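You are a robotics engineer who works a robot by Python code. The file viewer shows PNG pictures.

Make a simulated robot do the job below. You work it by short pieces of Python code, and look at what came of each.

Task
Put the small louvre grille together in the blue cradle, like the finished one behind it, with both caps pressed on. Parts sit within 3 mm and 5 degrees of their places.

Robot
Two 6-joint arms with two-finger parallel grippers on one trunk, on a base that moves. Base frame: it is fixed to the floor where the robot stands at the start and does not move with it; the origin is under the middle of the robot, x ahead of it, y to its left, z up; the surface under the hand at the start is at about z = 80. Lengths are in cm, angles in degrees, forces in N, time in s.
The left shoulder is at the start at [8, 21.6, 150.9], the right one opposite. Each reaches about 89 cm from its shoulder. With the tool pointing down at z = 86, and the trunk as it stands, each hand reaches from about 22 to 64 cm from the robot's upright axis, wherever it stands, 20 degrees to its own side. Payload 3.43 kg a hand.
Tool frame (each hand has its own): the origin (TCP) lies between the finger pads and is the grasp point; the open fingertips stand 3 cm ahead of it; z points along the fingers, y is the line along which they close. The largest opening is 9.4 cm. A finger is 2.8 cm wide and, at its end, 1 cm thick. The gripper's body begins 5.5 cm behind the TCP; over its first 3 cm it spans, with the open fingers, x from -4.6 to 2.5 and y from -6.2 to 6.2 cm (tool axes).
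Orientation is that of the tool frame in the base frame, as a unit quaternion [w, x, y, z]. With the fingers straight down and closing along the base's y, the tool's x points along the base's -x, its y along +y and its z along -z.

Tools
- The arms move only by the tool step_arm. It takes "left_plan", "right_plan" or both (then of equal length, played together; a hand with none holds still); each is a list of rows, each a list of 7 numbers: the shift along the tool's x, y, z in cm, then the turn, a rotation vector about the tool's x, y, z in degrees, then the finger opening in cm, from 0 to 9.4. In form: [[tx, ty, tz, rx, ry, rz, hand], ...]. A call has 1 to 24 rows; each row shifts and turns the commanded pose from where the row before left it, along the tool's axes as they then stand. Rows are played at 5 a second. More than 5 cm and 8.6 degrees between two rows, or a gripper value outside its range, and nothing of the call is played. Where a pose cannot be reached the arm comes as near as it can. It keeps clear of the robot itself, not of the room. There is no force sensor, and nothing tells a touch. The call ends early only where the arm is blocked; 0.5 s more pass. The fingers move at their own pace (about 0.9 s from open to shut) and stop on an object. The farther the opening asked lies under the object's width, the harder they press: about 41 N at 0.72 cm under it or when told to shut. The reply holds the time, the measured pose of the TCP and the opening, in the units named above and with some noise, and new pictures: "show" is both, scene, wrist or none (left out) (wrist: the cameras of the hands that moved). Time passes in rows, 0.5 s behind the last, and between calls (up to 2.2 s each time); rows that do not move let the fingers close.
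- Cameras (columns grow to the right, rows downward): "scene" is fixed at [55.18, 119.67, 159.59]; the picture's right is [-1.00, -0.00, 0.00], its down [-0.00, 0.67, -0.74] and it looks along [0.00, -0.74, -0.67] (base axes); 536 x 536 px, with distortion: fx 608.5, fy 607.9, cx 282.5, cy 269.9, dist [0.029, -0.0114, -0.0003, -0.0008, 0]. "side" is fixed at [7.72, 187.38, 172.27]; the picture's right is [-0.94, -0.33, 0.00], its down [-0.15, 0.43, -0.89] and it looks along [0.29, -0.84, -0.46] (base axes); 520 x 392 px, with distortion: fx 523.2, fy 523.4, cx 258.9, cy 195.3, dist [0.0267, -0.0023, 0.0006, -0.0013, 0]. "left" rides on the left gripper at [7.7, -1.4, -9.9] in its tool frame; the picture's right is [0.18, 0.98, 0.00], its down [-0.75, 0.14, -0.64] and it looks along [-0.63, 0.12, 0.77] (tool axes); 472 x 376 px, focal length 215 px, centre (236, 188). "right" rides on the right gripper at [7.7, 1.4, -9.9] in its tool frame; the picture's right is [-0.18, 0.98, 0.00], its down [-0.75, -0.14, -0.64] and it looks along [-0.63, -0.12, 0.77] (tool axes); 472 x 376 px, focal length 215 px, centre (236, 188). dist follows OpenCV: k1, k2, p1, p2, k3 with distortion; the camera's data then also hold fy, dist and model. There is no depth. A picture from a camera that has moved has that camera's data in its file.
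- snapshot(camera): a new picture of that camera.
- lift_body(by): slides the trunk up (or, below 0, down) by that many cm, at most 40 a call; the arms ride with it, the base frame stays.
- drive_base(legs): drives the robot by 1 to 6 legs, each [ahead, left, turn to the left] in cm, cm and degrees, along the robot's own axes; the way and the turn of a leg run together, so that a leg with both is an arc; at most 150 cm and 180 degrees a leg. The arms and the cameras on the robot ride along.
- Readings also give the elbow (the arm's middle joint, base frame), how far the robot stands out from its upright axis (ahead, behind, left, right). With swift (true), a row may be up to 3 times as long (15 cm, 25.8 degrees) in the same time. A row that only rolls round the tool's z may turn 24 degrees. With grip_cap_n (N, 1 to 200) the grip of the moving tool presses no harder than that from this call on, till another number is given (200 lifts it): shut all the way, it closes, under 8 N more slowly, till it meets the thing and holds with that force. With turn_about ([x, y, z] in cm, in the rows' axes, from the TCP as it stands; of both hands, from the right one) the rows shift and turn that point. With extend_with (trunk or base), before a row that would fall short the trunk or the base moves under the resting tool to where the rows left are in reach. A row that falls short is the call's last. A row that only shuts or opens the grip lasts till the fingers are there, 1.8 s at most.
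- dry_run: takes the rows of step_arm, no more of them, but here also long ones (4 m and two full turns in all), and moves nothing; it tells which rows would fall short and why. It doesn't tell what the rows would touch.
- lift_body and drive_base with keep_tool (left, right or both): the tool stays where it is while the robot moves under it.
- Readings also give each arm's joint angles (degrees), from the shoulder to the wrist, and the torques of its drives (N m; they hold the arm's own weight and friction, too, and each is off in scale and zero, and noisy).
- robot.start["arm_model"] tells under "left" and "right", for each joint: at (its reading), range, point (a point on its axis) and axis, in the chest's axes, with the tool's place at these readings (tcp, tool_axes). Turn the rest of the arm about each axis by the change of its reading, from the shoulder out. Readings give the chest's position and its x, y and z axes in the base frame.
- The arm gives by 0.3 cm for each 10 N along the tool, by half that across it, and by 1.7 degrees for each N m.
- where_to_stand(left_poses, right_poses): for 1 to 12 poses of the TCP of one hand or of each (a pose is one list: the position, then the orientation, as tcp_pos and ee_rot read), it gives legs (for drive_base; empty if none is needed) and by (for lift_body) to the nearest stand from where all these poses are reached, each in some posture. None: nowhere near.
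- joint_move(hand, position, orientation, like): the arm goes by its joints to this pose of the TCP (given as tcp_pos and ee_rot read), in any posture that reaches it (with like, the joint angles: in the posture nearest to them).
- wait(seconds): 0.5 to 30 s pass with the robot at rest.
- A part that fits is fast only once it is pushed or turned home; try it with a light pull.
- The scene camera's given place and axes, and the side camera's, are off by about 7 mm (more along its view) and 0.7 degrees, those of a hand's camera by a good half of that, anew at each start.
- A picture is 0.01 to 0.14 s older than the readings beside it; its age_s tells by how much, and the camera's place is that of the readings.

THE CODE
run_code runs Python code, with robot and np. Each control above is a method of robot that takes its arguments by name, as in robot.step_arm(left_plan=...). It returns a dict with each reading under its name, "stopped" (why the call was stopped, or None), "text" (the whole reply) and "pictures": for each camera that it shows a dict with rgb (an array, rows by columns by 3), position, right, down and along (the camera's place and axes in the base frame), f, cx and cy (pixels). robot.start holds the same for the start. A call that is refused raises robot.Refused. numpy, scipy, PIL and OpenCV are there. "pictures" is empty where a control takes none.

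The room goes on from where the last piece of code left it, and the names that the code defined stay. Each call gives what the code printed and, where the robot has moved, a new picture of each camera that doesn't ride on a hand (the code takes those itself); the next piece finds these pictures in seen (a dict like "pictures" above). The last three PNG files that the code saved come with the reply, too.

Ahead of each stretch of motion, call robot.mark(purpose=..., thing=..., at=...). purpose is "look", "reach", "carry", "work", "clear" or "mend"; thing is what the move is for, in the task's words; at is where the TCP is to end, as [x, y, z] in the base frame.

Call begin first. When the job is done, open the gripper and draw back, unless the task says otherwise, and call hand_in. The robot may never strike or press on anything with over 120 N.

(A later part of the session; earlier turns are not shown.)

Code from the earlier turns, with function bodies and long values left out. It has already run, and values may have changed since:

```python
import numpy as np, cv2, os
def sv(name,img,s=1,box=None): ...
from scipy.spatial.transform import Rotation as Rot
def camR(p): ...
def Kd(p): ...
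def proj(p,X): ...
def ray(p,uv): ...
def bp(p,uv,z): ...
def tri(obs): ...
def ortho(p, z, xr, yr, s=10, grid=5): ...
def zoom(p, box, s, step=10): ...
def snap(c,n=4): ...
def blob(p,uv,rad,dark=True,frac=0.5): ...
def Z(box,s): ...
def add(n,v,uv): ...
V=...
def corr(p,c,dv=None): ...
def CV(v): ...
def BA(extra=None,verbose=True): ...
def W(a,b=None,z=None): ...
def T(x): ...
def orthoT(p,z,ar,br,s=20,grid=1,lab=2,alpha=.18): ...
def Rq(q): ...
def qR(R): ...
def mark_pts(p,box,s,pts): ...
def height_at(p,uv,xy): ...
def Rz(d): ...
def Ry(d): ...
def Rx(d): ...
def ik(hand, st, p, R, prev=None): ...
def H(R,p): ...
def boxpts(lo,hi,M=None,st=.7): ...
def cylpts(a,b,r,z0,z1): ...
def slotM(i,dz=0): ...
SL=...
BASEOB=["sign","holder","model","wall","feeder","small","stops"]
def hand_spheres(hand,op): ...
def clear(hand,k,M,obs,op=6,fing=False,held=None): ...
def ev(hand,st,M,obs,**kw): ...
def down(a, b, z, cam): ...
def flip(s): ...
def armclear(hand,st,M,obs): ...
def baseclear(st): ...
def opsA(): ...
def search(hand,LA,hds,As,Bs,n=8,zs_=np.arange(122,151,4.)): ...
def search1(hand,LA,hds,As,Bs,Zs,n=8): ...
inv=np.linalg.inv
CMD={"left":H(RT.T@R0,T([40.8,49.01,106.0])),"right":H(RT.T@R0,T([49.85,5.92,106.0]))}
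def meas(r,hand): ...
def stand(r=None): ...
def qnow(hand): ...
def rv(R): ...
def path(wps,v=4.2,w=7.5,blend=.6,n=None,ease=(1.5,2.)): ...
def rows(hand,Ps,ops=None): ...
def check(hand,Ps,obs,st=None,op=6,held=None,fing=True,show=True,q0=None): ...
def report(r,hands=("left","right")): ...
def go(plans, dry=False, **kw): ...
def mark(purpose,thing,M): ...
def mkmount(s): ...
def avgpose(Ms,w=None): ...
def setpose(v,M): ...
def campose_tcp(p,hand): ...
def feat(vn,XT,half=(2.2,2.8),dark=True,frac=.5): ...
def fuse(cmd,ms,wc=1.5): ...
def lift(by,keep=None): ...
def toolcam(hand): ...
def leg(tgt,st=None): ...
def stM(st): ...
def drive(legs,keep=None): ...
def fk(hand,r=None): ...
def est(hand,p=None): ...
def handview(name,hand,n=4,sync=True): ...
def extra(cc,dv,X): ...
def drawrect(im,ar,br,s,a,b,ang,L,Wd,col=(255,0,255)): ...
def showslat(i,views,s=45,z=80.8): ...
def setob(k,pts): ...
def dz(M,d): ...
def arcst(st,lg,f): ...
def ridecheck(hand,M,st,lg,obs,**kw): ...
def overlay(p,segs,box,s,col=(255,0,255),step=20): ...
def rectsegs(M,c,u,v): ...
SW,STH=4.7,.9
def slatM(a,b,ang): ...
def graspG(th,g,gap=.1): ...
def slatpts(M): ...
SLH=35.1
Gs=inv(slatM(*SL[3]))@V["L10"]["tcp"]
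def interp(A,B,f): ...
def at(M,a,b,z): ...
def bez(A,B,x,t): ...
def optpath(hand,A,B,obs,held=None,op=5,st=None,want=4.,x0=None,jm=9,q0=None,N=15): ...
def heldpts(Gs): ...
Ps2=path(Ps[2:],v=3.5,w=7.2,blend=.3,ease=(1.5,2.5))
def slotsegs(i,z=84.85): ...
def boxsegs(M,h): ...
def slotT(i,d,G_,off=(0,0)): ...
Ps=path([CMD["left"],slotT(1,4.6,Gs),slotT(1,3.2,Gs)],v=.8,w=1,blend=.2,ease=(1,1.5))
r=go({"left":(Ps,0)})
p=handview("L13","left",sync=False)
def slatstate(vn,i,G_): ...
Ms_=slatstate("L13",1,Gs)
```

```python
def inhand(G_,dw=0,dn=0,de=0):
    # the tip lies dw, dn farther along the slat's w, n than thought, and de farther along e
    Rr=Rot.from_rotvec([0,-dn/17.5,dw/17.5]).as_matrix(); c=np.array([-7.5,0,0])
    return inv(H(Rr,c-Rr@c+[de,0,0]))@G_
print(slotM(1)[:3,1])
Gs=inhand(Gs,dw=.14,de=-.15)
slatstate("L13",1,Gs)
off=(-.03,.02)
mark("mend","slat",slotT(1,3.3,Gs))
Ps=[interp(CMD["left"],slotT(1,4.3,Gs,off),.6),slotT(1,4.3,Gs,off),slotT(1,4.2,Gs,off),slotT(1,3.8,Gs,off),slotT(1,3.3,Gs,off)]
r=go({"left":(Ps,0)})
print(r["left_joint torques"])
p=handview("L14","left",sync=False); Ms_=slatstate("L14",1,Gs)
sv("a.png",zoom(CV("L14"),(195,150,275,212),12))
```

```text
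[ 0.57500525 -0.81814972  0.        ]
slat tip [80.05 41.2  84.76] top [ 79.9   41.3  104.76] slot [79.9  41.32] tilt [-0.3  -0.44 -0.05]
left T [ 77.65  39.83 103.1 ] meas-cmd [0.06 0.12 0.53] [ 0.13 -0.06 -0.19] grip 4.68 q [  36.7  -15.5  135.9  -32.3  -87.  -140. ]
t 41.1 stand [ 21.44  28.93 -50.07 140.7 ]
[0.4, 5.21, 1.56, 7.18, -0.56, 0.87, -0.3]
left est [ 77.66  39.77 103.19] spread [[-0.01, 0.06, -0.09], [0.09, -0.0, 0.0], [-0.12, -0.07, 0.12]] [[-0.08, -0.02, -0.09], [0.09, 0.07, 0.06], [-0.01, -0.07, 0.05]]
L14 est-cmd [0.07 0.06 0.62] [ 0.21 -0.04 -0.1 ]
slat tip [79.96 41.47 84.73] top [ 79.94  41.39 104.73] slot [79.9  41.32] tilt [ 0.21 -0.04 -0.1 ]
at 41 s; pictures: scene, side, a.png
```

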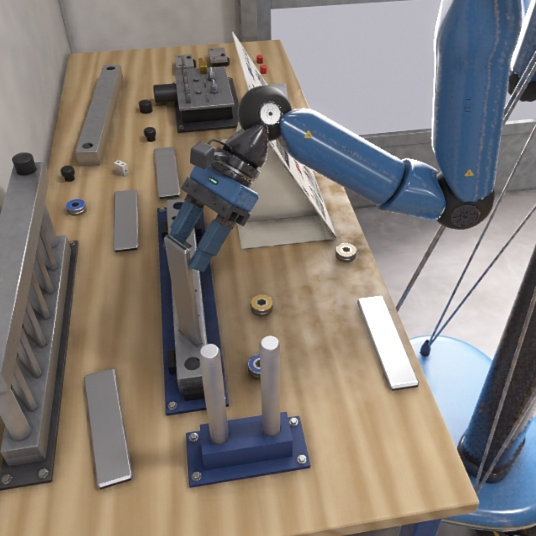

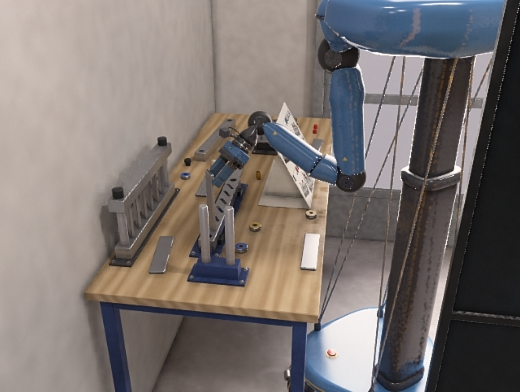

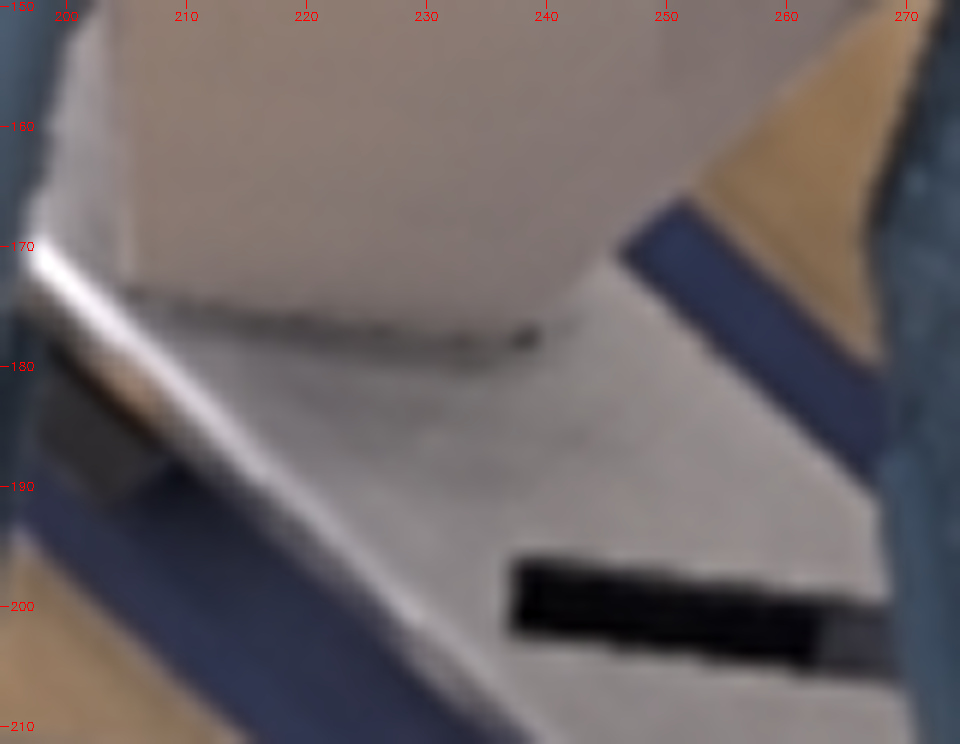

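```python
from scipy.ndimage import map_coordinates
def prof(vn,P0_,P1_,half=4,n=25):
    g=V[vn]["rgb"].astype(float); P0_,P1_=np.array(P0_,float),np.array(P1_,float); d=P1_-P0_; nn=np.array([-d[1],d[0]])/np.linalg.norm(d)
    s=np.arange(-half,half+.01,.5); pts=P0_+np.linspace(0,1,n)[:,None,None]*d+s[None,:,None]*nn
    return s,np.stack([map_coordinates(g[...,c],[pts[...,1],pts[...,0]],order=1).mean(0) for c in range(3)],1)
for vn in("L12","L13","L14"):
    s,pr=prof(vn,(208,174.0),(232,177.7)); print(vn,pr.mean(1).round(0))
for vn in("L12","L13","L14"):
    uv,X2,sz,an=feat(vn,np.array([79.9,35.32,84.85]),half=(2.0,2.6),frac=.5); print(vn,uv.round(2),X2.round(2),sz.round(2),round(an,1))
# slat's section from its top end
tc=toolcam("left"); Gi=inhand(Gs,de=.15)
def inslat(uv,e):
    v=Gi[:3,:3]@ray(tc,uv); o=(Gi@np.r_[tc["position"],1])[:3]; return (o+v*(e-o[0])/v[0]).round(2)
z6=Z((160,90),8)
print("flat",[inslat(z6(*q),-10) for q in[(385,120),(1018,234),(378,200),(1008,312)]])
print("taper start",[inslat(z6(*q),-9.45) for q in[(360,252),(985,365),(340,150),(330,240),(1035,262),(1028,330)]])
V["S14"]=dict(snap("scene",6),cam="scene")
sv("a.png",np.hstack([zoom(CV("S13"),(165,310,215,360),14),zoom(CV("S14"),(165,310,215,360),14)]))
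sv("b.png",zoom(CV("L14"),(195,98,295,145),14))
```

```text
L12 [113. 112. 112. 111. 112. 112. 110. 104.  89.  71.  61.  65.  77.  88.  93.  97. 101.]
L13 [109. 108. 107. 105. 104. 101.  97.  91.  82.  74.  74.  75.  78.  83.  89.  96. 101.]
L14 [117. 116. 115. 113. 111. 108. 104.  98.  90.  84.  81.  81.  84.  89.  96. 104. 111.]
L12 [248.76 201.17] [79.84 35.24 84.85] [0.97 4.75] 55.4
L13 [251.46 201.13] [79.89 35.29 84.85] [0.98 4.71] 54.9
L14 [253.65 201.37] [79.96 35.31 84.85] [0.97 4.86] 55.4
flat [array([-10.  ,  -2.11,  -0.21]), array([-10.  ,   2.13,  -0.21]), array([-10.  ,  -2.08,   0.32]), array([-10.  ,   2.12,   0.33])]
taper start [array([-9.45, -2.18,  0.46]), array([-9.45,  2.18,  0.5 ]), array([-9.45, -2.41, -0.21]), array([-9.45, -2.39,  0.42]), array([-9.45,  2.46, -0.3 ]), array([-9.45,  2.46,  0.2 ])]
at 41 s; pictures: a.png, b.png
```

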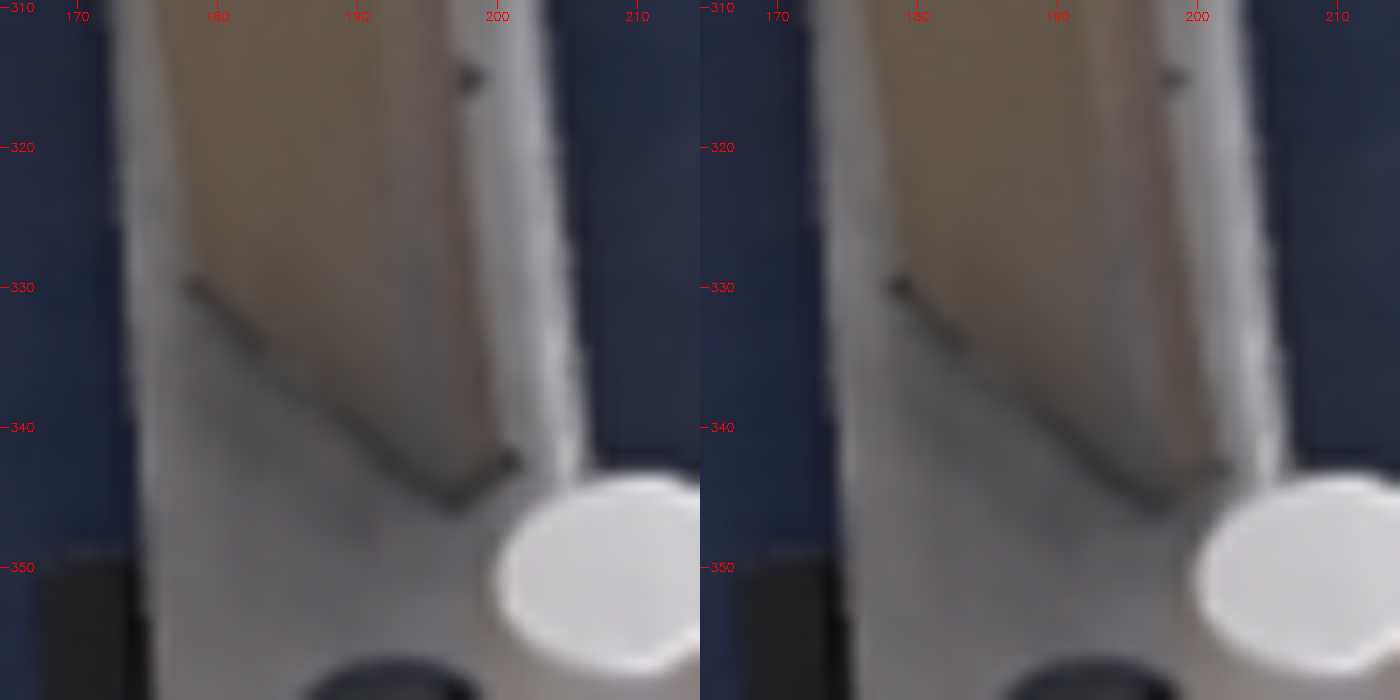

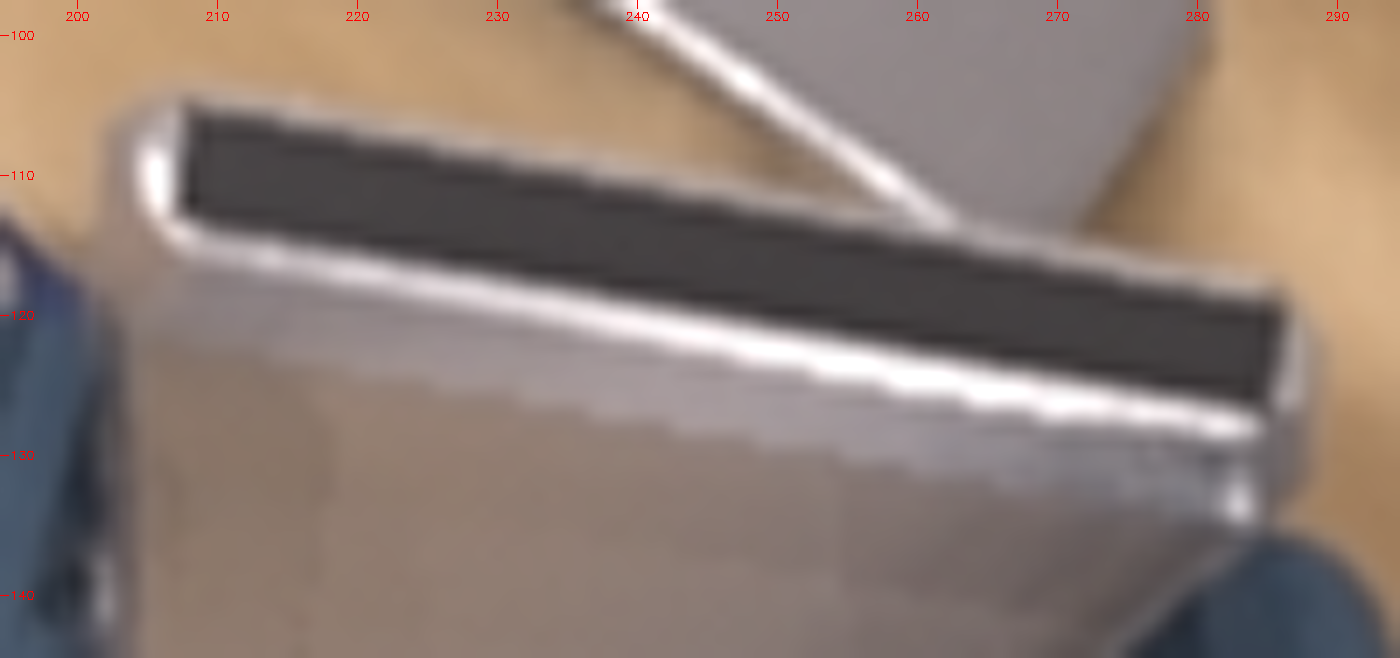

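```python
wv=slotM(1)[:3,1]; hvn=Rz(SLH)[:,0]
def sh(M,w=0,h=0,z=0): M=M.copy(); M[:3,3]+=w*wv+h*hvn+[0,0,z]; return M
A=CMD["left"].copy()
Ps=[sh(A,0,0,.45),sh(A,.1,.07,.5),sh(A,.2,.15,.5),sh(A,.28,.21,.48),sh(A,.28,.21,.4),sh(A,.16,.12,.25),sh(A,.15,.11,-.05)]
r=go({"left":(Ps,0)})
print(r["left_joint torques"])
p=handview("L15","left",sync=False); Ms_=slatstate("L15",1,Gs)
uv,X2,sz,an=feat("L15",np.array([79.9,35.32,84.85]),half=(2.0,2.6),frac=.5); print(uv.round(2),X2.round(2))
sv("a.png",zoom(CV("L15"),(195,150,275,212),12))
```

```text
left T [ 77.73  39.6  102.99] meas-cmd [-0.03 -0.05  0.47] [ 0.13 -0.06 -0.19] grip 4.68 q [  36.7  -15.2  135.6  -32.3  -87.  -140. ]
t 42.9 stand [ 21.42  28.93 -50.07 140.7 ]
[0.16, 5.3, 1.59, 6.93, -0.59, 0.95, -0.28]
left est [ 77.77  39.61 103.08] spread [[-0.04, -0.01, -0.09], [0.08, -0.02, -0.05], [-0.06, 0.04, 0.2]] [[-0.07, -0.03, -0.05], [0.08, 0.1, -0.01], [-0.0, -0.09, 0.09]]
L15 est-cmd [ 0.   -0.04  0.56] [ 0.21 -0.03 -0.14]
slat tip [80.06 41.3  84.62] top [ 80.05  41.23 104.62] slot [79.9  41.32] tilt [ 0.21 -0.03 -0.14]
[252.74 201.73] [79.92 35.22 84.85]
at 43 s; pictures: scene, side, a.png
```

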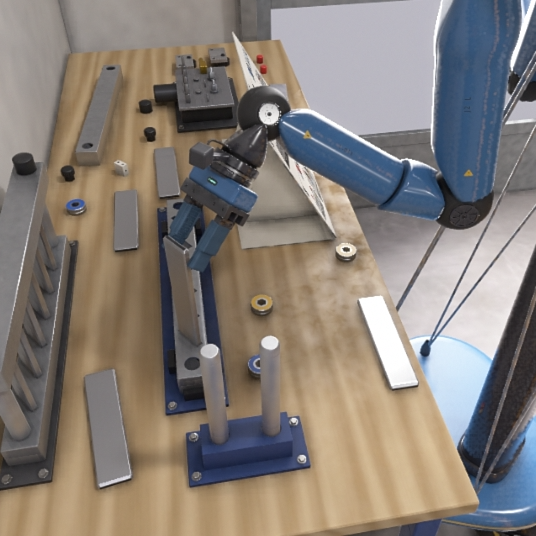

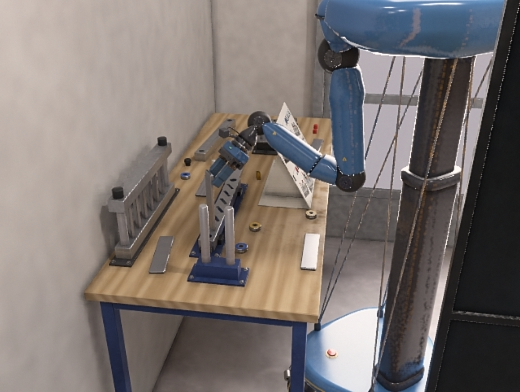

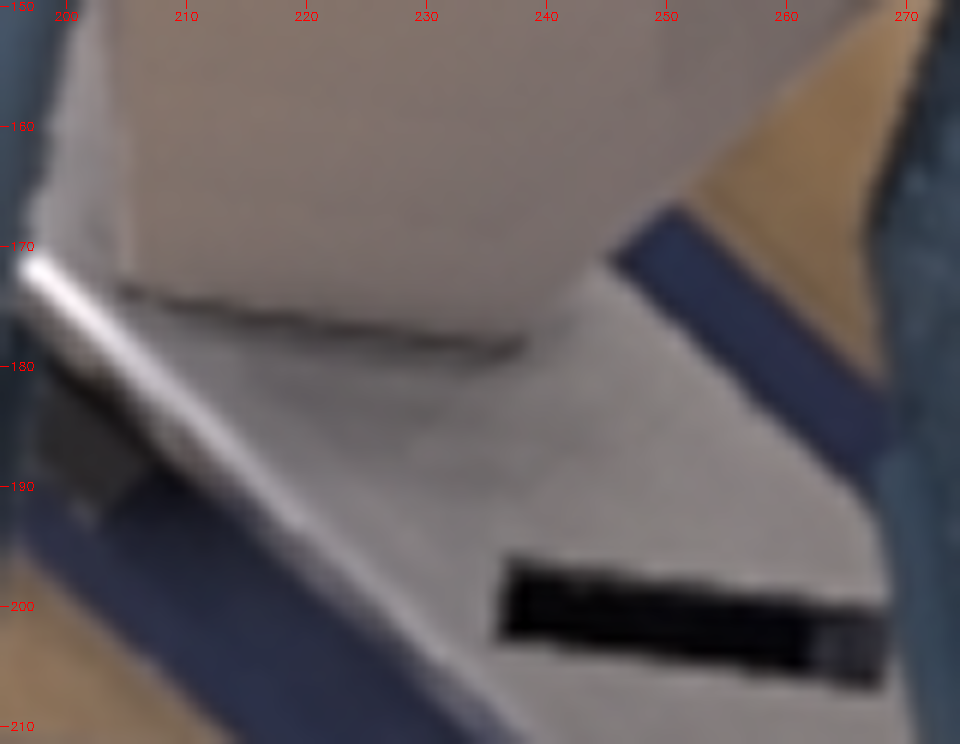

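```python
print(r["text"])
print(ik("left",stand(),CMD["left"][:3,3],CMD["left"][:3,:3])["q"].round(1), ik("left",stand(),V["L15"]["tcp"][:3,3],V["L15"]["tcp"][:3,:3])["q"].round(1))
A=CMD["left"]
go({"left":([dz(A,-d) for d in(0,.5,1,2,3,3.8)],0)},dry=True)
```

```text
t: 42.9
left_tcp_pos: [69.12, 53.22, 102.99]
left_ee_rot: [-0.15, 0.851, 0.355, 0.355]
left_grip_width: 4.68
left_joint angles: [36.7, -15.2, 0.0, 135.6, -32.3, -87.0, -140.0]
left_joint torques: [0.16, 5.3, 1.59, 6.93, -0.59, 0.95, -0.28]
left_elbow: [29.88, 44.33, 104.55]
right_tcp_pos: [5.21, -27.3, 91.3]
right_ee_rot: [0.001, 0.731, 0.683, 0.001]
right_grip_width: 9.42
right_joint angles: [55.1, 5.0, 0.0, 104.4, 0.1, -109.5, -0.7]
right_joint torques: [0.61, 11.79, -0.14, 4.71, -0.01, 0.0, -0.01]
right_elbow: [7.59, 3.67, 104.85]
left joints allow a turn about the tool's z of: [30.0, -310.0]
trunk travel left (down, up): [-73.6, 10.4]
robot x, y, heading: [15.86, 32.43, -39.6]
stands out: [35.7, 35.8, 53.4, 58.1]
chest position: [15.73, 32.38, 140.7]
chest axes: [[0.7719, -0.6357, -0.0001], [0.6357, 0.7719, 0.0], [0.0, -0.0001, 1.0]]
[  36.8  -15.6  134.5  -32.1  -85.8 -139.2] [  36.6  -15.2  135.2  -32.3  -86.7 -139.9]
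left hand would fall short: row 3, 4, 5, 6 (row 3: the arm would meet the robot's body; short by 0.5 cm and 0.0 degrees; the last pose is in reach with the trunk moved by -5.0 cm; with extend_with the robot looks for a place from which the rows are in reach)
at 43 s; pictures: scene, side
```

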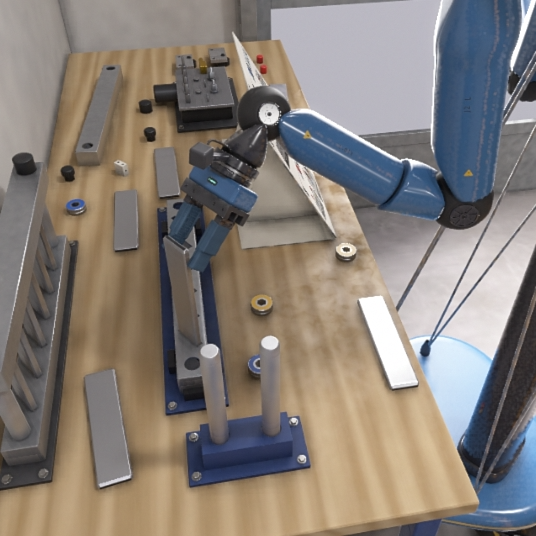

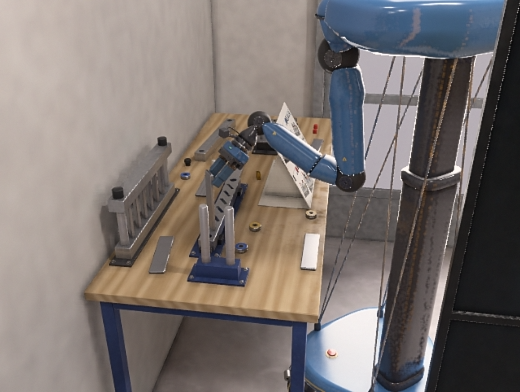

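```python
CMD["left"]=V["L15"]["tcp"].copy()
mark("carry","slat",slotT(1,0,Gs))
r=lift(-1.2); print(r["left_joint torques"]); print(r["text"].split("\n")[-1])
p=handview("L16","left",sync=False); Ms_=slatstate("L16",1,Gs)
sv("a.png",zoom(CV("L16"),(195,150,275,212),12))
```

```text
left T [ 77.58  39.67 101.78] meas-cmd [-0.19  0.05 -0.1 ] [-0.07 -0.03 -0.05] grip 4.68 q [  36.7  -15.2  136.   -32.3  -87.3 -140.2]
right T [  0.18 -27.75  90.17] meas-cmd [-0.16 -0.08  0.  ] [-0.04 -0.16 -0.08] grip 9.42 q [  55.1    5.   104.7    0.1 -109.8   -0.7]
t 43.8 stand [ 21.52  28.97 -50.07 139.27]
[0.15, 5.26, 1.8, 6.72, -0.6, 0.99, -0.25]
chest axes: [[0.772, -0.6357, -0.0002], [0.6357, 0.772, -0.0001], [0.0002, 0.0, 1.0]]
left est [ 77.67  39.65 101.9 ] spread [[-0.08, 0.02, -0.12], [0.05, -0.06, 0.0], [0.05, 0.06, 0.16]] [[-0.02, 0.01, -0.07], [-0.01, 0.04, 0.01], [0.05, -0.08, 0.07]]
L16 est-cmd [-0.1   0.04  0.02] [-0.05 -0.04  0.02]
slat tip [79.97 41.32 83.44] top [ 79.95  41.27 103.44] slot [79.9  41.32] tilt [ 0.16 -0.07 -0.13]
at 44 s; pictures: scene, side, a.png
```

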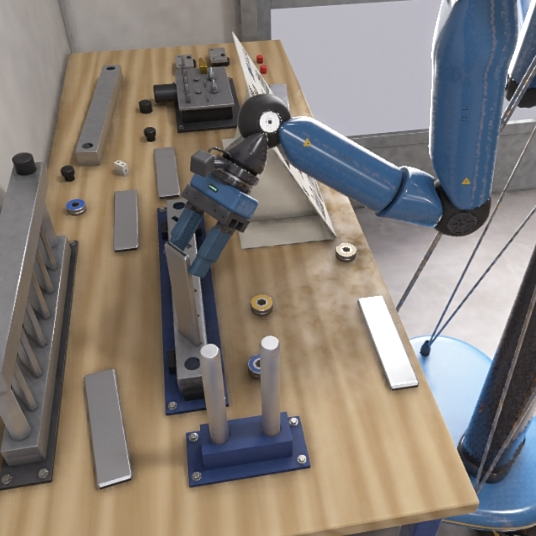

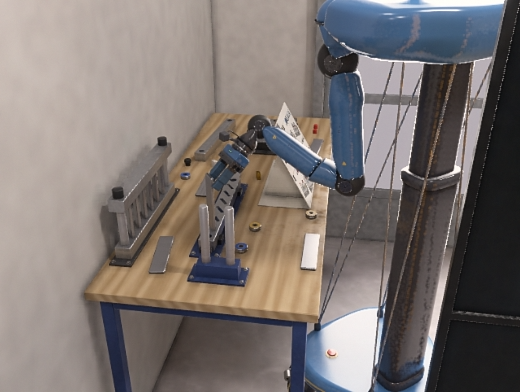

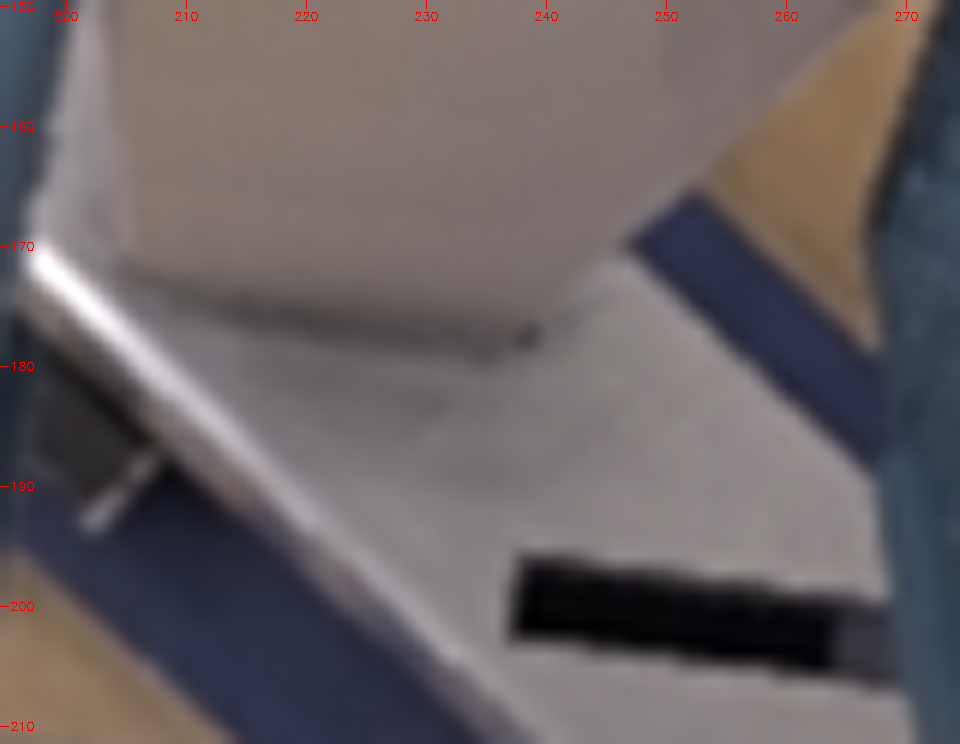

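```python
r=lift(-2.7); print(r["left_joint torques"]); print(r["text"].split("\n")[-1])
p=handview("L17","left",sync=False); Ms_=slatstate("L17",1,Gs)
V["S17"]=dict(snap("scene",4),cam="scene")
sv("a.png",zoom(CV("L17"),(160,90,320,220),6))
sv("b.png",overlay(CV("S17"),boxsegs(slotM(1),(10,SW/2,STH/2)),(140,220,260,380),7))
```

```text
left T [77.66 39.73 99.32] meas-cmd [-0.1   0.12  0.14] [ 0.06 -0.37  0.08] grip 4.68 q [  36.5  -15.3  135.9  -32.6  -87.  -139.9]
right T [  0.2  -27.7   87.38] meas-cmd [-0.14 -0.04 -0.09] [-0.04 -0.16 -0.08] grip 9.42 q [  55.1    5.   104.4    0.1 -109.4   -0.6]
t 44.8 stand [ 21.42  28.94 -50.07 136.64]
[0.09, 3.81, 1.6, 5.49, 0.1, 0.26, -0.32]
chest axes: [[0.772, -0.6356, 0.0004], [0.6356, 0.772, 0.0004], [-0.0005, 0.0, 1.0]]
left est [77.67 39.69 99.37] spread [[-0.0, 0.05, -0.05], [-0.0, -0.02, -0.01], [0.01, -0.03, 0.08]] [[-0.03, 0.01, -0.05], [0.0, 0.02, 0.06], [0.04, -0.04, -0.01]]
L17 est-cmd [-0.1   0.07  0.19] [ 0.09 -0.38  0.13]
slat tip [80.08 41.41 80.92] top [ 79.94  41.31 100.92] slot [79.9  41.32] tilt [ 0.3  -0.4  -0.01]
at 45 s; pictures: scene, side, a.png, b.png
```

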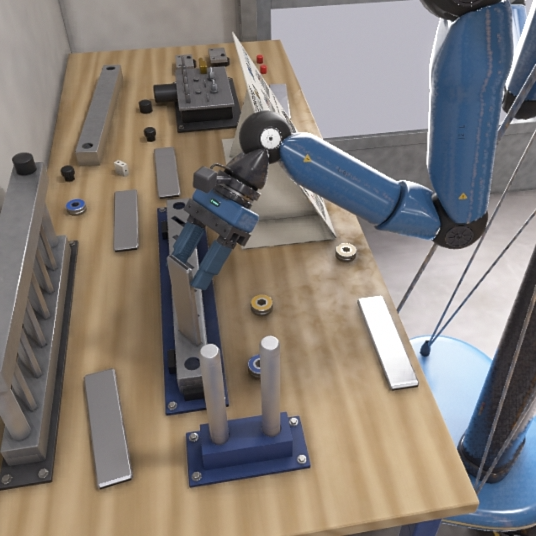

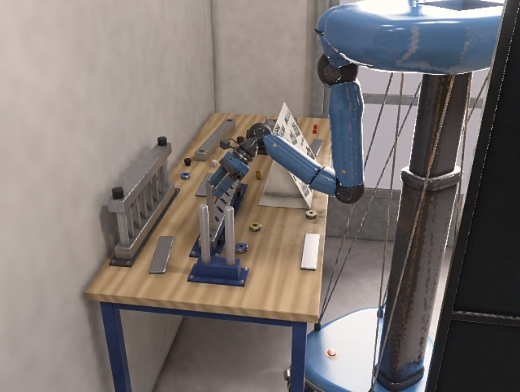

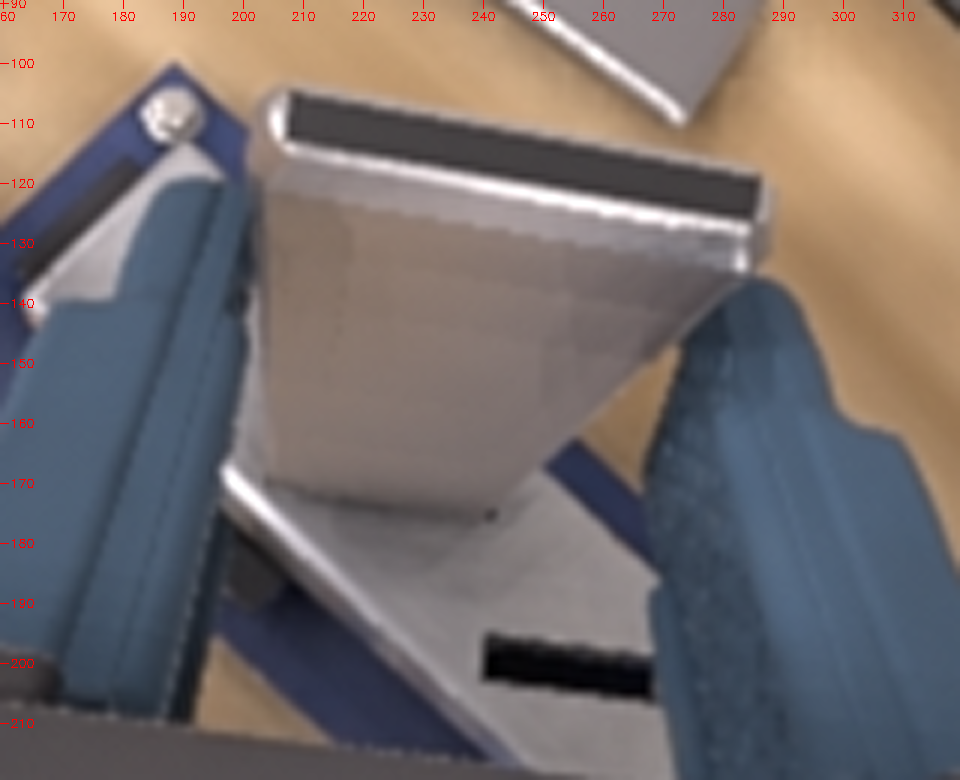

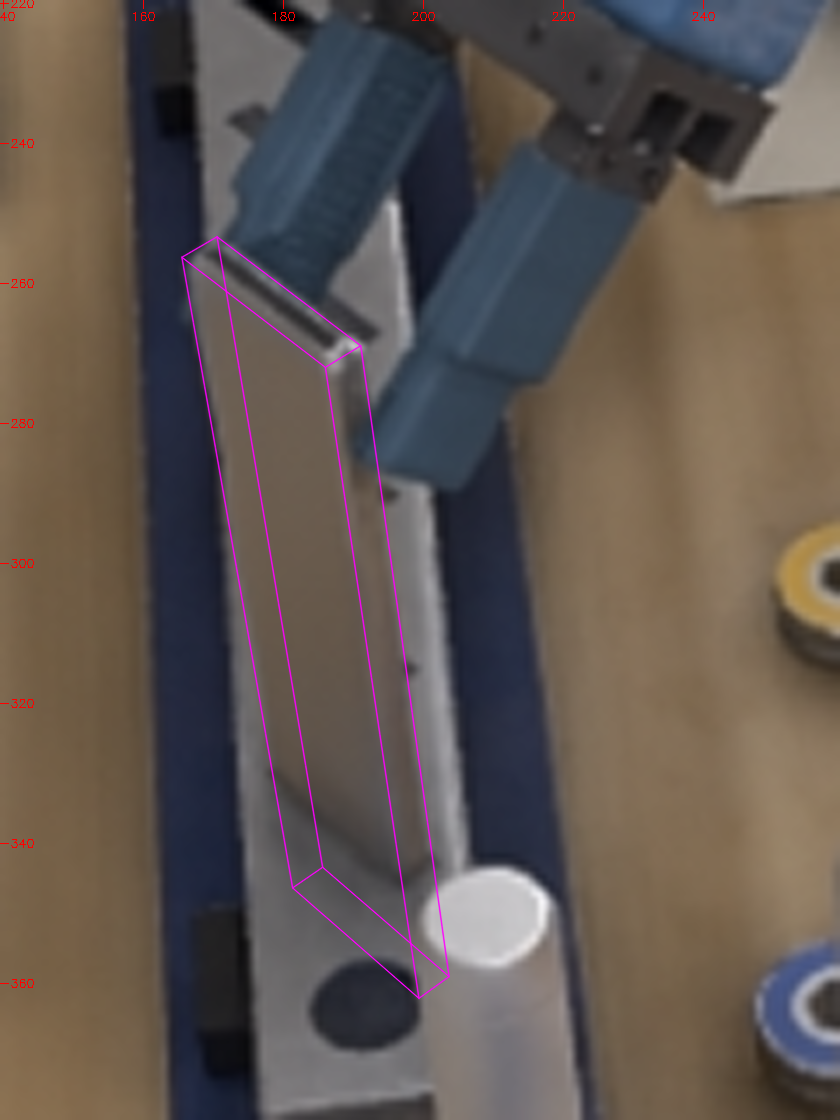

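```python
CMD["left"]=dz(V["L17"]["tcp"],-.15)
for i in range(1,7): setob("in%d"%i,slatpts(slotM(i)))
G=graspG(45,7.5,.08); pick4=slatM(*SL[4])@G
obs=BASEOB+["post1","post2","rail"]
A=CMD["left"].copy(); up=sh(A,0,-1.0,5.0)
Ms=optpath("left",up,dz(pick4,4.5),obs+["in1"],op=6.8,want=3.5)
Ps=path([A]+Ms+[dz(pick4,2.5)],v=4,w=7.5,blend=.5,ease=(1.5,2.5))
check("left",Ps,obs+["in1"],op=6.8)
go({"left":([A]+Ps,6.8)},dry=True)
print([ev("left",stand(),slotM(2,d)@G,obs)["q"] for d in(5.5,0)])
go({"left":([slotM(2,5.5)@G,slotM(2,3)@G,slotM(2,-.3)@G],6.8)},dry=True)
```

```text
opt [-8.9 -8.  -3.9  4.1  2.2  0.4 -3.4  1.6 -2.8 -2.7  1.2  0.2] 45.4
0 [ 77.5  39.5 100.5] [  36.  -15.  138.  -33.  -89. -141.] (1.0, 'in1', 'fing')
1 [ 76.9  38.6 103. ] [  34.  -12.  141.  -33.  -96. -142.] (1.5, 'in1', 'fing')
2 [ 76.4  36.  102.5] [  30.  -11.  141.  -32. -100. -135.] (2.9, 'in1', 'fing')
3 [ 76.3  33.1 100.9] [  27.   -9.  138.  -29. -103. -127.] (5.0, 'in1', 'fing')
4 [76.8 30.6 99.4] [  26.   -7.  135.  -24. -105. -120.] (6.5, 'in1', 'fing')
5 [77.6 28.4 98. ] [  27.   -5.  132.  -18. -106. -113.] (8.1, 'in1', 'fing')
6 [78.9 26.4 96.8] [  28.   -2.  128.  -12. -106. -108.] (8.0, 'rail', 'fing')
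7 [80.3 24.7 95.7] [  29.    1.  123.   -6. -106. -103.] (6.9, 'rail', 'fing')
8 [82.  23.2 94.7] [  31.    4.  118.    1. -105.  -98.] (5.7, 'in1', 'cam')
9 [83.7 21.8 93.8] [  33.    7.  112.    7. -103.  -94.] (4.9, 'rail', 'fing')
10 [85.5 20.4 92.9] [  35.   10.  106.   13. -101.  -90.] (4.1, 'rail', 'fing')
11 [87.1 18.9 92. ] [ 36.  13.  99.  19. -98. -87.] (3.5, 'rail', 'fing')
12 [88.5 17.4 91.1] [ 37.  16.  93.  25. -95. -84.] (3.4, 'rail', 'fing')
13 [89.7 15.8 90.1] [ 38.  18.  86.  31. -92. -82.] (3.7, 'rail', 'fing')
14 [90.5 13.9 89.1] [ 38.  20.  79.  37. -88. -80.] (3.9, 'rail', 'fing')
15 [90.9 12.2 87.8] [ 38.  21.  72.  42. -83. -79.] (3.7, 'stops', 'fing')
16 [91.  11.5 86.3] [ 37.  22.  68.  44. -80. -80.] (3.0, 'stops', 'fing')
17 [91.  11.3 85.7] [ 37.  22.  66.  44. -79. -81.] (2.8, 'stops', 'fing')
left rows 18 clear (1.0, 'in1', 'fing', 0) joint margin 6 maxD 61.0 max dq 8
every row is in reach
[array([  24.,   -6.,  140.,  -40., -104., -139.]), array([  24.,  -12.,  133.,  -39.,  -95., -131.])]
every row is in reach
at 45 s; pictures: scene, side
```

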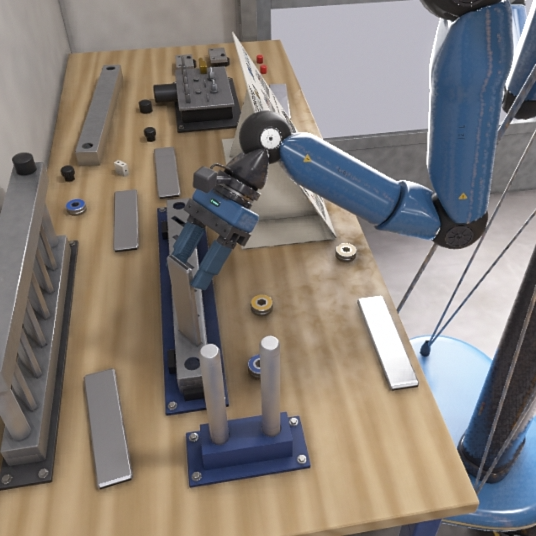

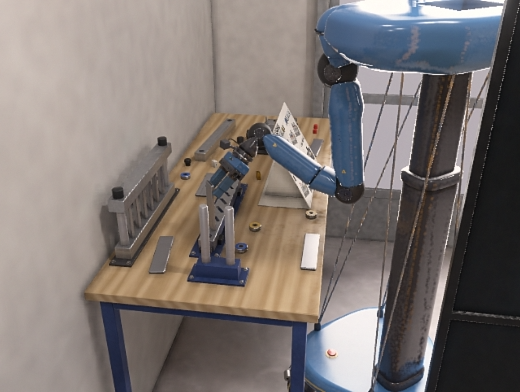

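```python
up=sh(A,0,-2.0,4.6)
Ps=path([A,sh(A,0,-.5,2),up],v=2.2,blend=.4,ease=(1,1.5))
go({"left":([A]+Ps,6.8)},dry=True)
mark("clear","slat",up)
r=go({"left":([A]+Ps,6.8)})
p=handview("L18","left")
V["S18"]=dict(snap("scene",4),cam="scene")
def topsegs(i): return rectsegs(slotM(i),(-10,0,0),(0,2.12,0),(0,0,.27))
sv("a.png",overlay(p,topsegs(1)+slotsegs(1)+slotsegs(2),(160,60,320,220),6))
sv("b.png",overlay(CV("S18"),boxsegs(slotM(1),(10,SW/2,STH/2)),(140,220,260,380),7))
```

```text
every row is in reach
left T [ 76.04  38.65 103.76] meas-cmd [ 0.01  0.12 -0.06] [-0.43  0.66 -0.01] grip 6.79 q [  33.2  -13.1  143.5  -34.2  -97.2 -143. ]
t 46.4 stand [ 21.43  28.84 -50.07 136.66]
left est [ 76.02  38.57 103.8 ] spread [[0.01, 0.08, -0.04], [0.02, -0.05, 0.01], [-0.05, -0.05, 0.04]] [[-0.05, 0.05, 0.01], [0.04, 0.01, -0.03], [0.01, -0.07, 0.03]]
L18 est-cmd [-0.01  0.04 -0.01] [-0.38  0.61 -0.03]
at 46 s; pictures: scene, side, a.png, b.png
```

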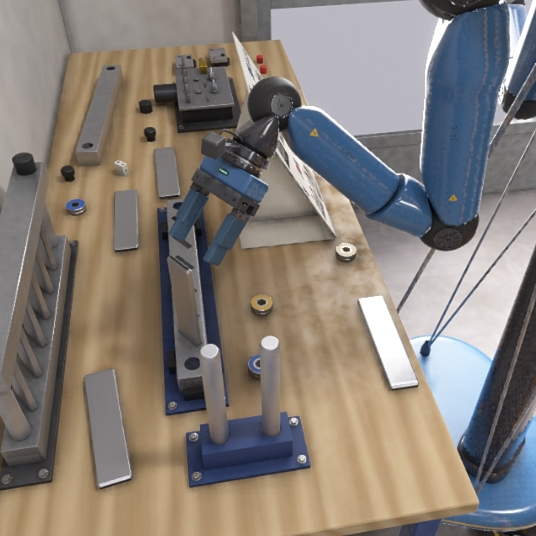

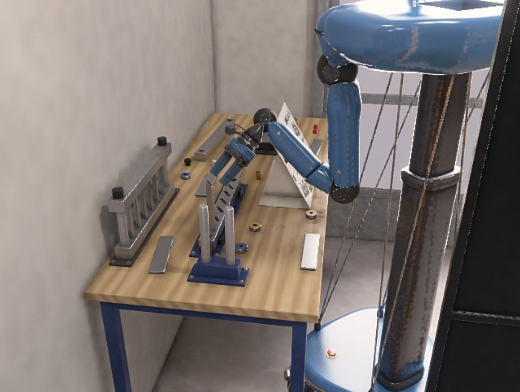

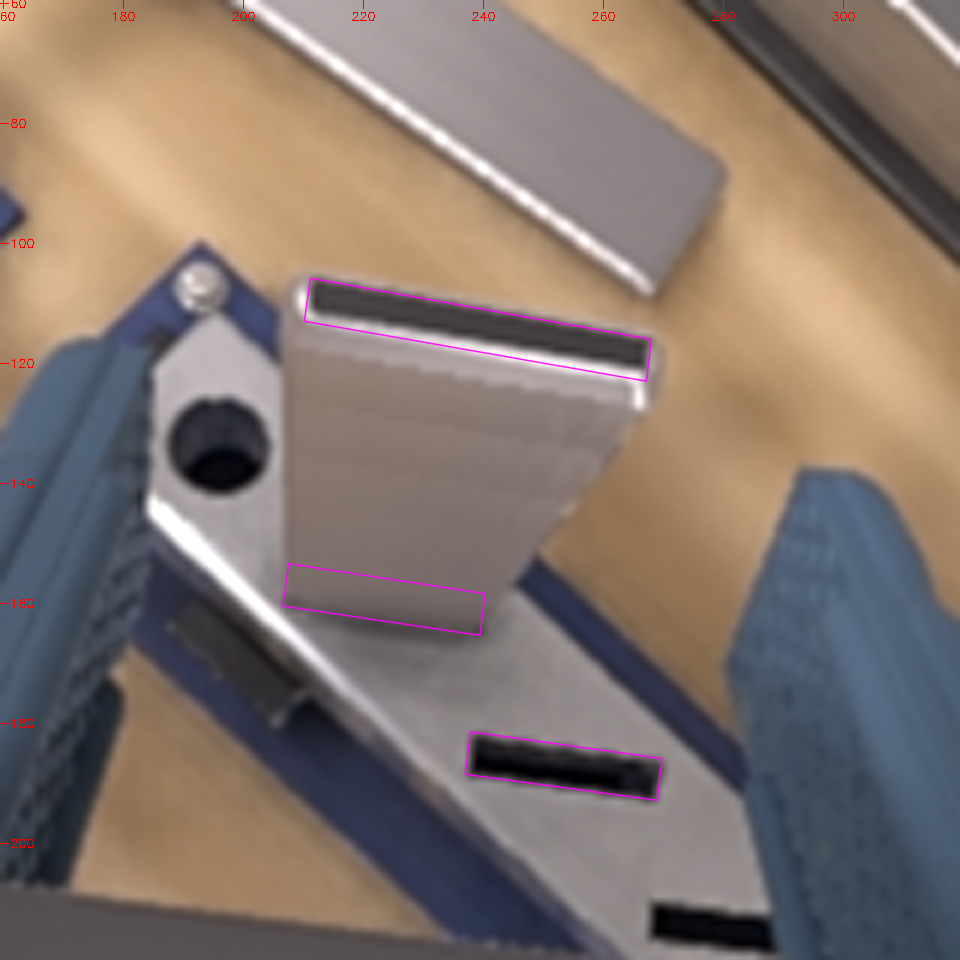

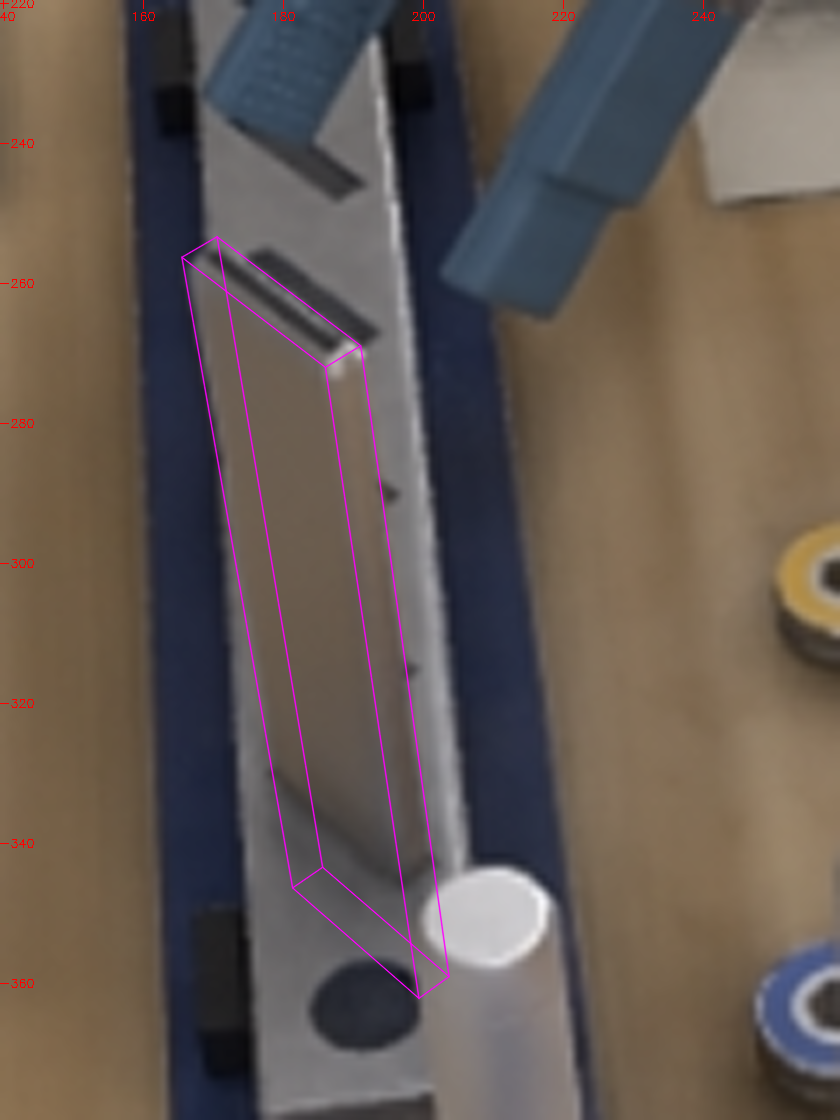

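```python
def flatsegs(M): return rectsegs(M,(0,0,STH/2),(9.45,0,0),(0,SW/2-.15,0))+rectsegs(M,(-10,0,0),(0,2.12,0),(0,0,.27))
A=CMD["left"].copy()
Ms=optpath("left",A,dz(pick4,4.5),obs+["in1"],op=6.8,want=3.8,x0=[-7,-8,-3.9,4.1,2.2,0.4,-3.4,1.6,-2.8,-2.7,1.2,0.2])
Ps=path(Ms+[dz(pick4,2.5)],v=4,w=7.5,blend=.5,ease=(2,2.5))
check("left",Ps,obs+["in1"],op=6.8,show=False)
def safe(plans):
    a={h+"_plan":rows(h,*pl) for h,pl in plans.items()}; t=robot.dry_run(**a)["text"]
    if "every row is in reach" not in t: raise RuntimeError(t)
safe({"left":(Ps,6.8)})
mark("reach","slat",pick4)
r=go({"left":(Ps,6.8)})
p=handview("L19","left")
sv("a.png",overlay(p,flatsegs(slatM(*SL[4])),(150,40,330,200),7))
```

```text
opt [-7.  -5.  -3.5  4.4  1.3  1.2 -3.3  1.7 -2.6 -3.1  1.4 -0.1] 43.8
left rows 17 clear (2.5, 'in1', 'fing', 0) joint margin 4 maxD 61.0 max dq 8
left T [90.96 11.09 85.6 ] meas-cmd [-0.09 -0.24 -0.09] [ 0.21 -0.06 -0.25] grip 6.79 q [ 37.2  22.3  66.3  44.2 -79.5 -81.3]
t 50.1 stand [ 21.45  28.84 -50.07 136.66]
left est [90.96 11.18 85.53] spread [[0.0, -0.09, 0.07], [0.06, 0.06, -0.08], [-0.1, 0.05, 0.01]] [[0.06, -0.06, 0.06], [-0.06, 0.06, -0.05], [0.01, 0.0, -0.02]]
L19 est-cmd [-0.09 -0.15 -0.16] [ 0.16 -0.   -0.31]
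at 50 s; pictures: scene, side, a.png
```

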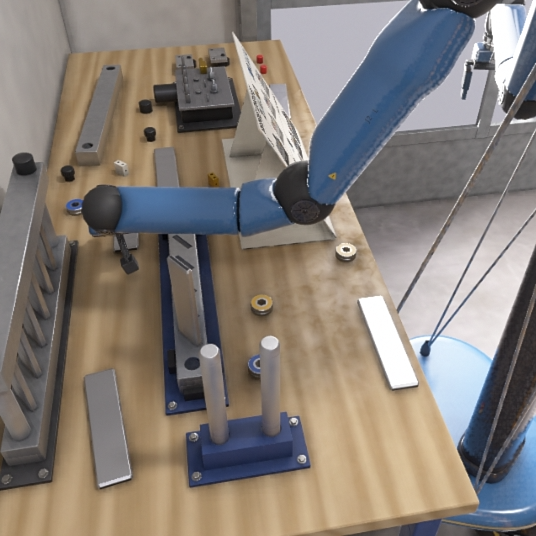

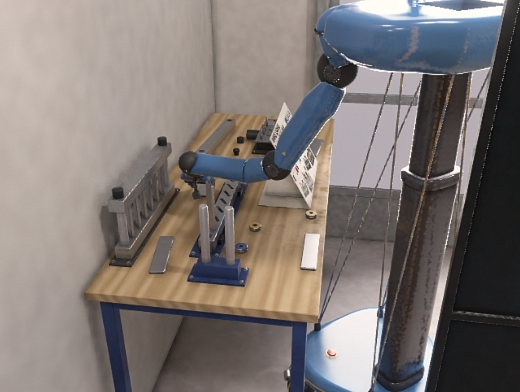

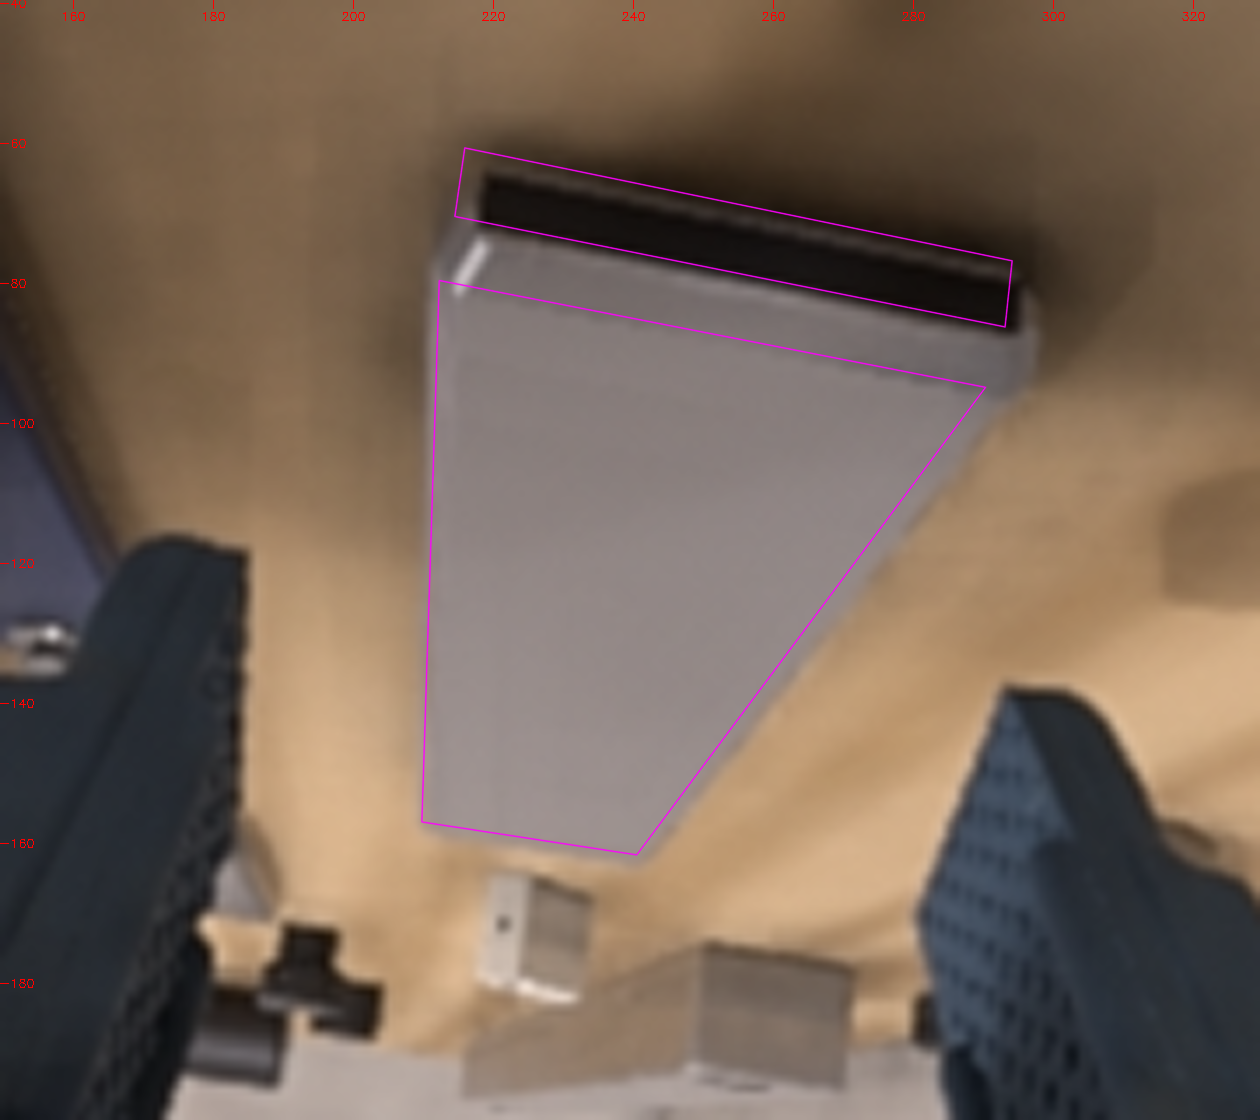

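```python
SL[4]=(91.3,2.65,-89.0); G=graspG(45,7.5,.12); pick4=slatM(*SL[4])@G
def grasp(hand,pk,name,SM):
    Ps=path([CMD[hand],pk],n=3,ease=(.5,2)); pl={hand:(Ps+[pk,pk],[6.6,6.2,5.8,5.8,0])}
    safe(pl); r=go(pl); print(r[hand+"_joint torques"])
    p=handview(name,hand)
    print("corner",(V[name]["tcp"]@[1.4,0,3,1])[:3].round(2))
    Gs=inv(SM)@V[name]["tcp"]; print(Gs.round(3))
    box=(160,90,320,220) if hand=="left" else (152,90,312,220)
    sv("a.png",overlay(p,flatsegs(SM),box,8)); return Gs
Gs=grasp("left",pick4,"L20",slatM(*SL[4]))
```

```text
left T [91.08 11.26 83.32] meas-cmd [-0.07 -0.02  0.09] [0.11 0.03 0.16] grip 4.7 q [ 37.3  23.4  60.6  44.9 -75.9 -84.3]
t 51.8 stand [ 21.43  28.85 -50.07 136.66]
[0.49, 16.08, 1.44, 6.66, 0.72, 0.3, -0.26]
left est [91.16 11.26 83.29] spread [[-0.08, 0.0, 0.03], [0.08, -0.02, -0.09], [0.01, 0.03, 0.08]] [[0.01, -0.01, 0.01], [-0.03, 0.05, -0.05], [0.03, -0.06, 0.05]]
L20 est-cmd [ 0.01 -0.02  0.06] [0.1  0.03 0.15]
corner [91.18 10.13 80.18]
[[-0.708 -0.003  0.706 -8.608]
 [-0.002  1.     0.001  0.006]
 [-0.706 -0.001 -0.708  2.842]
 [ 0.     0.     0.     1.   ]]
at 52 s; pictures: scene, side, a.png
```

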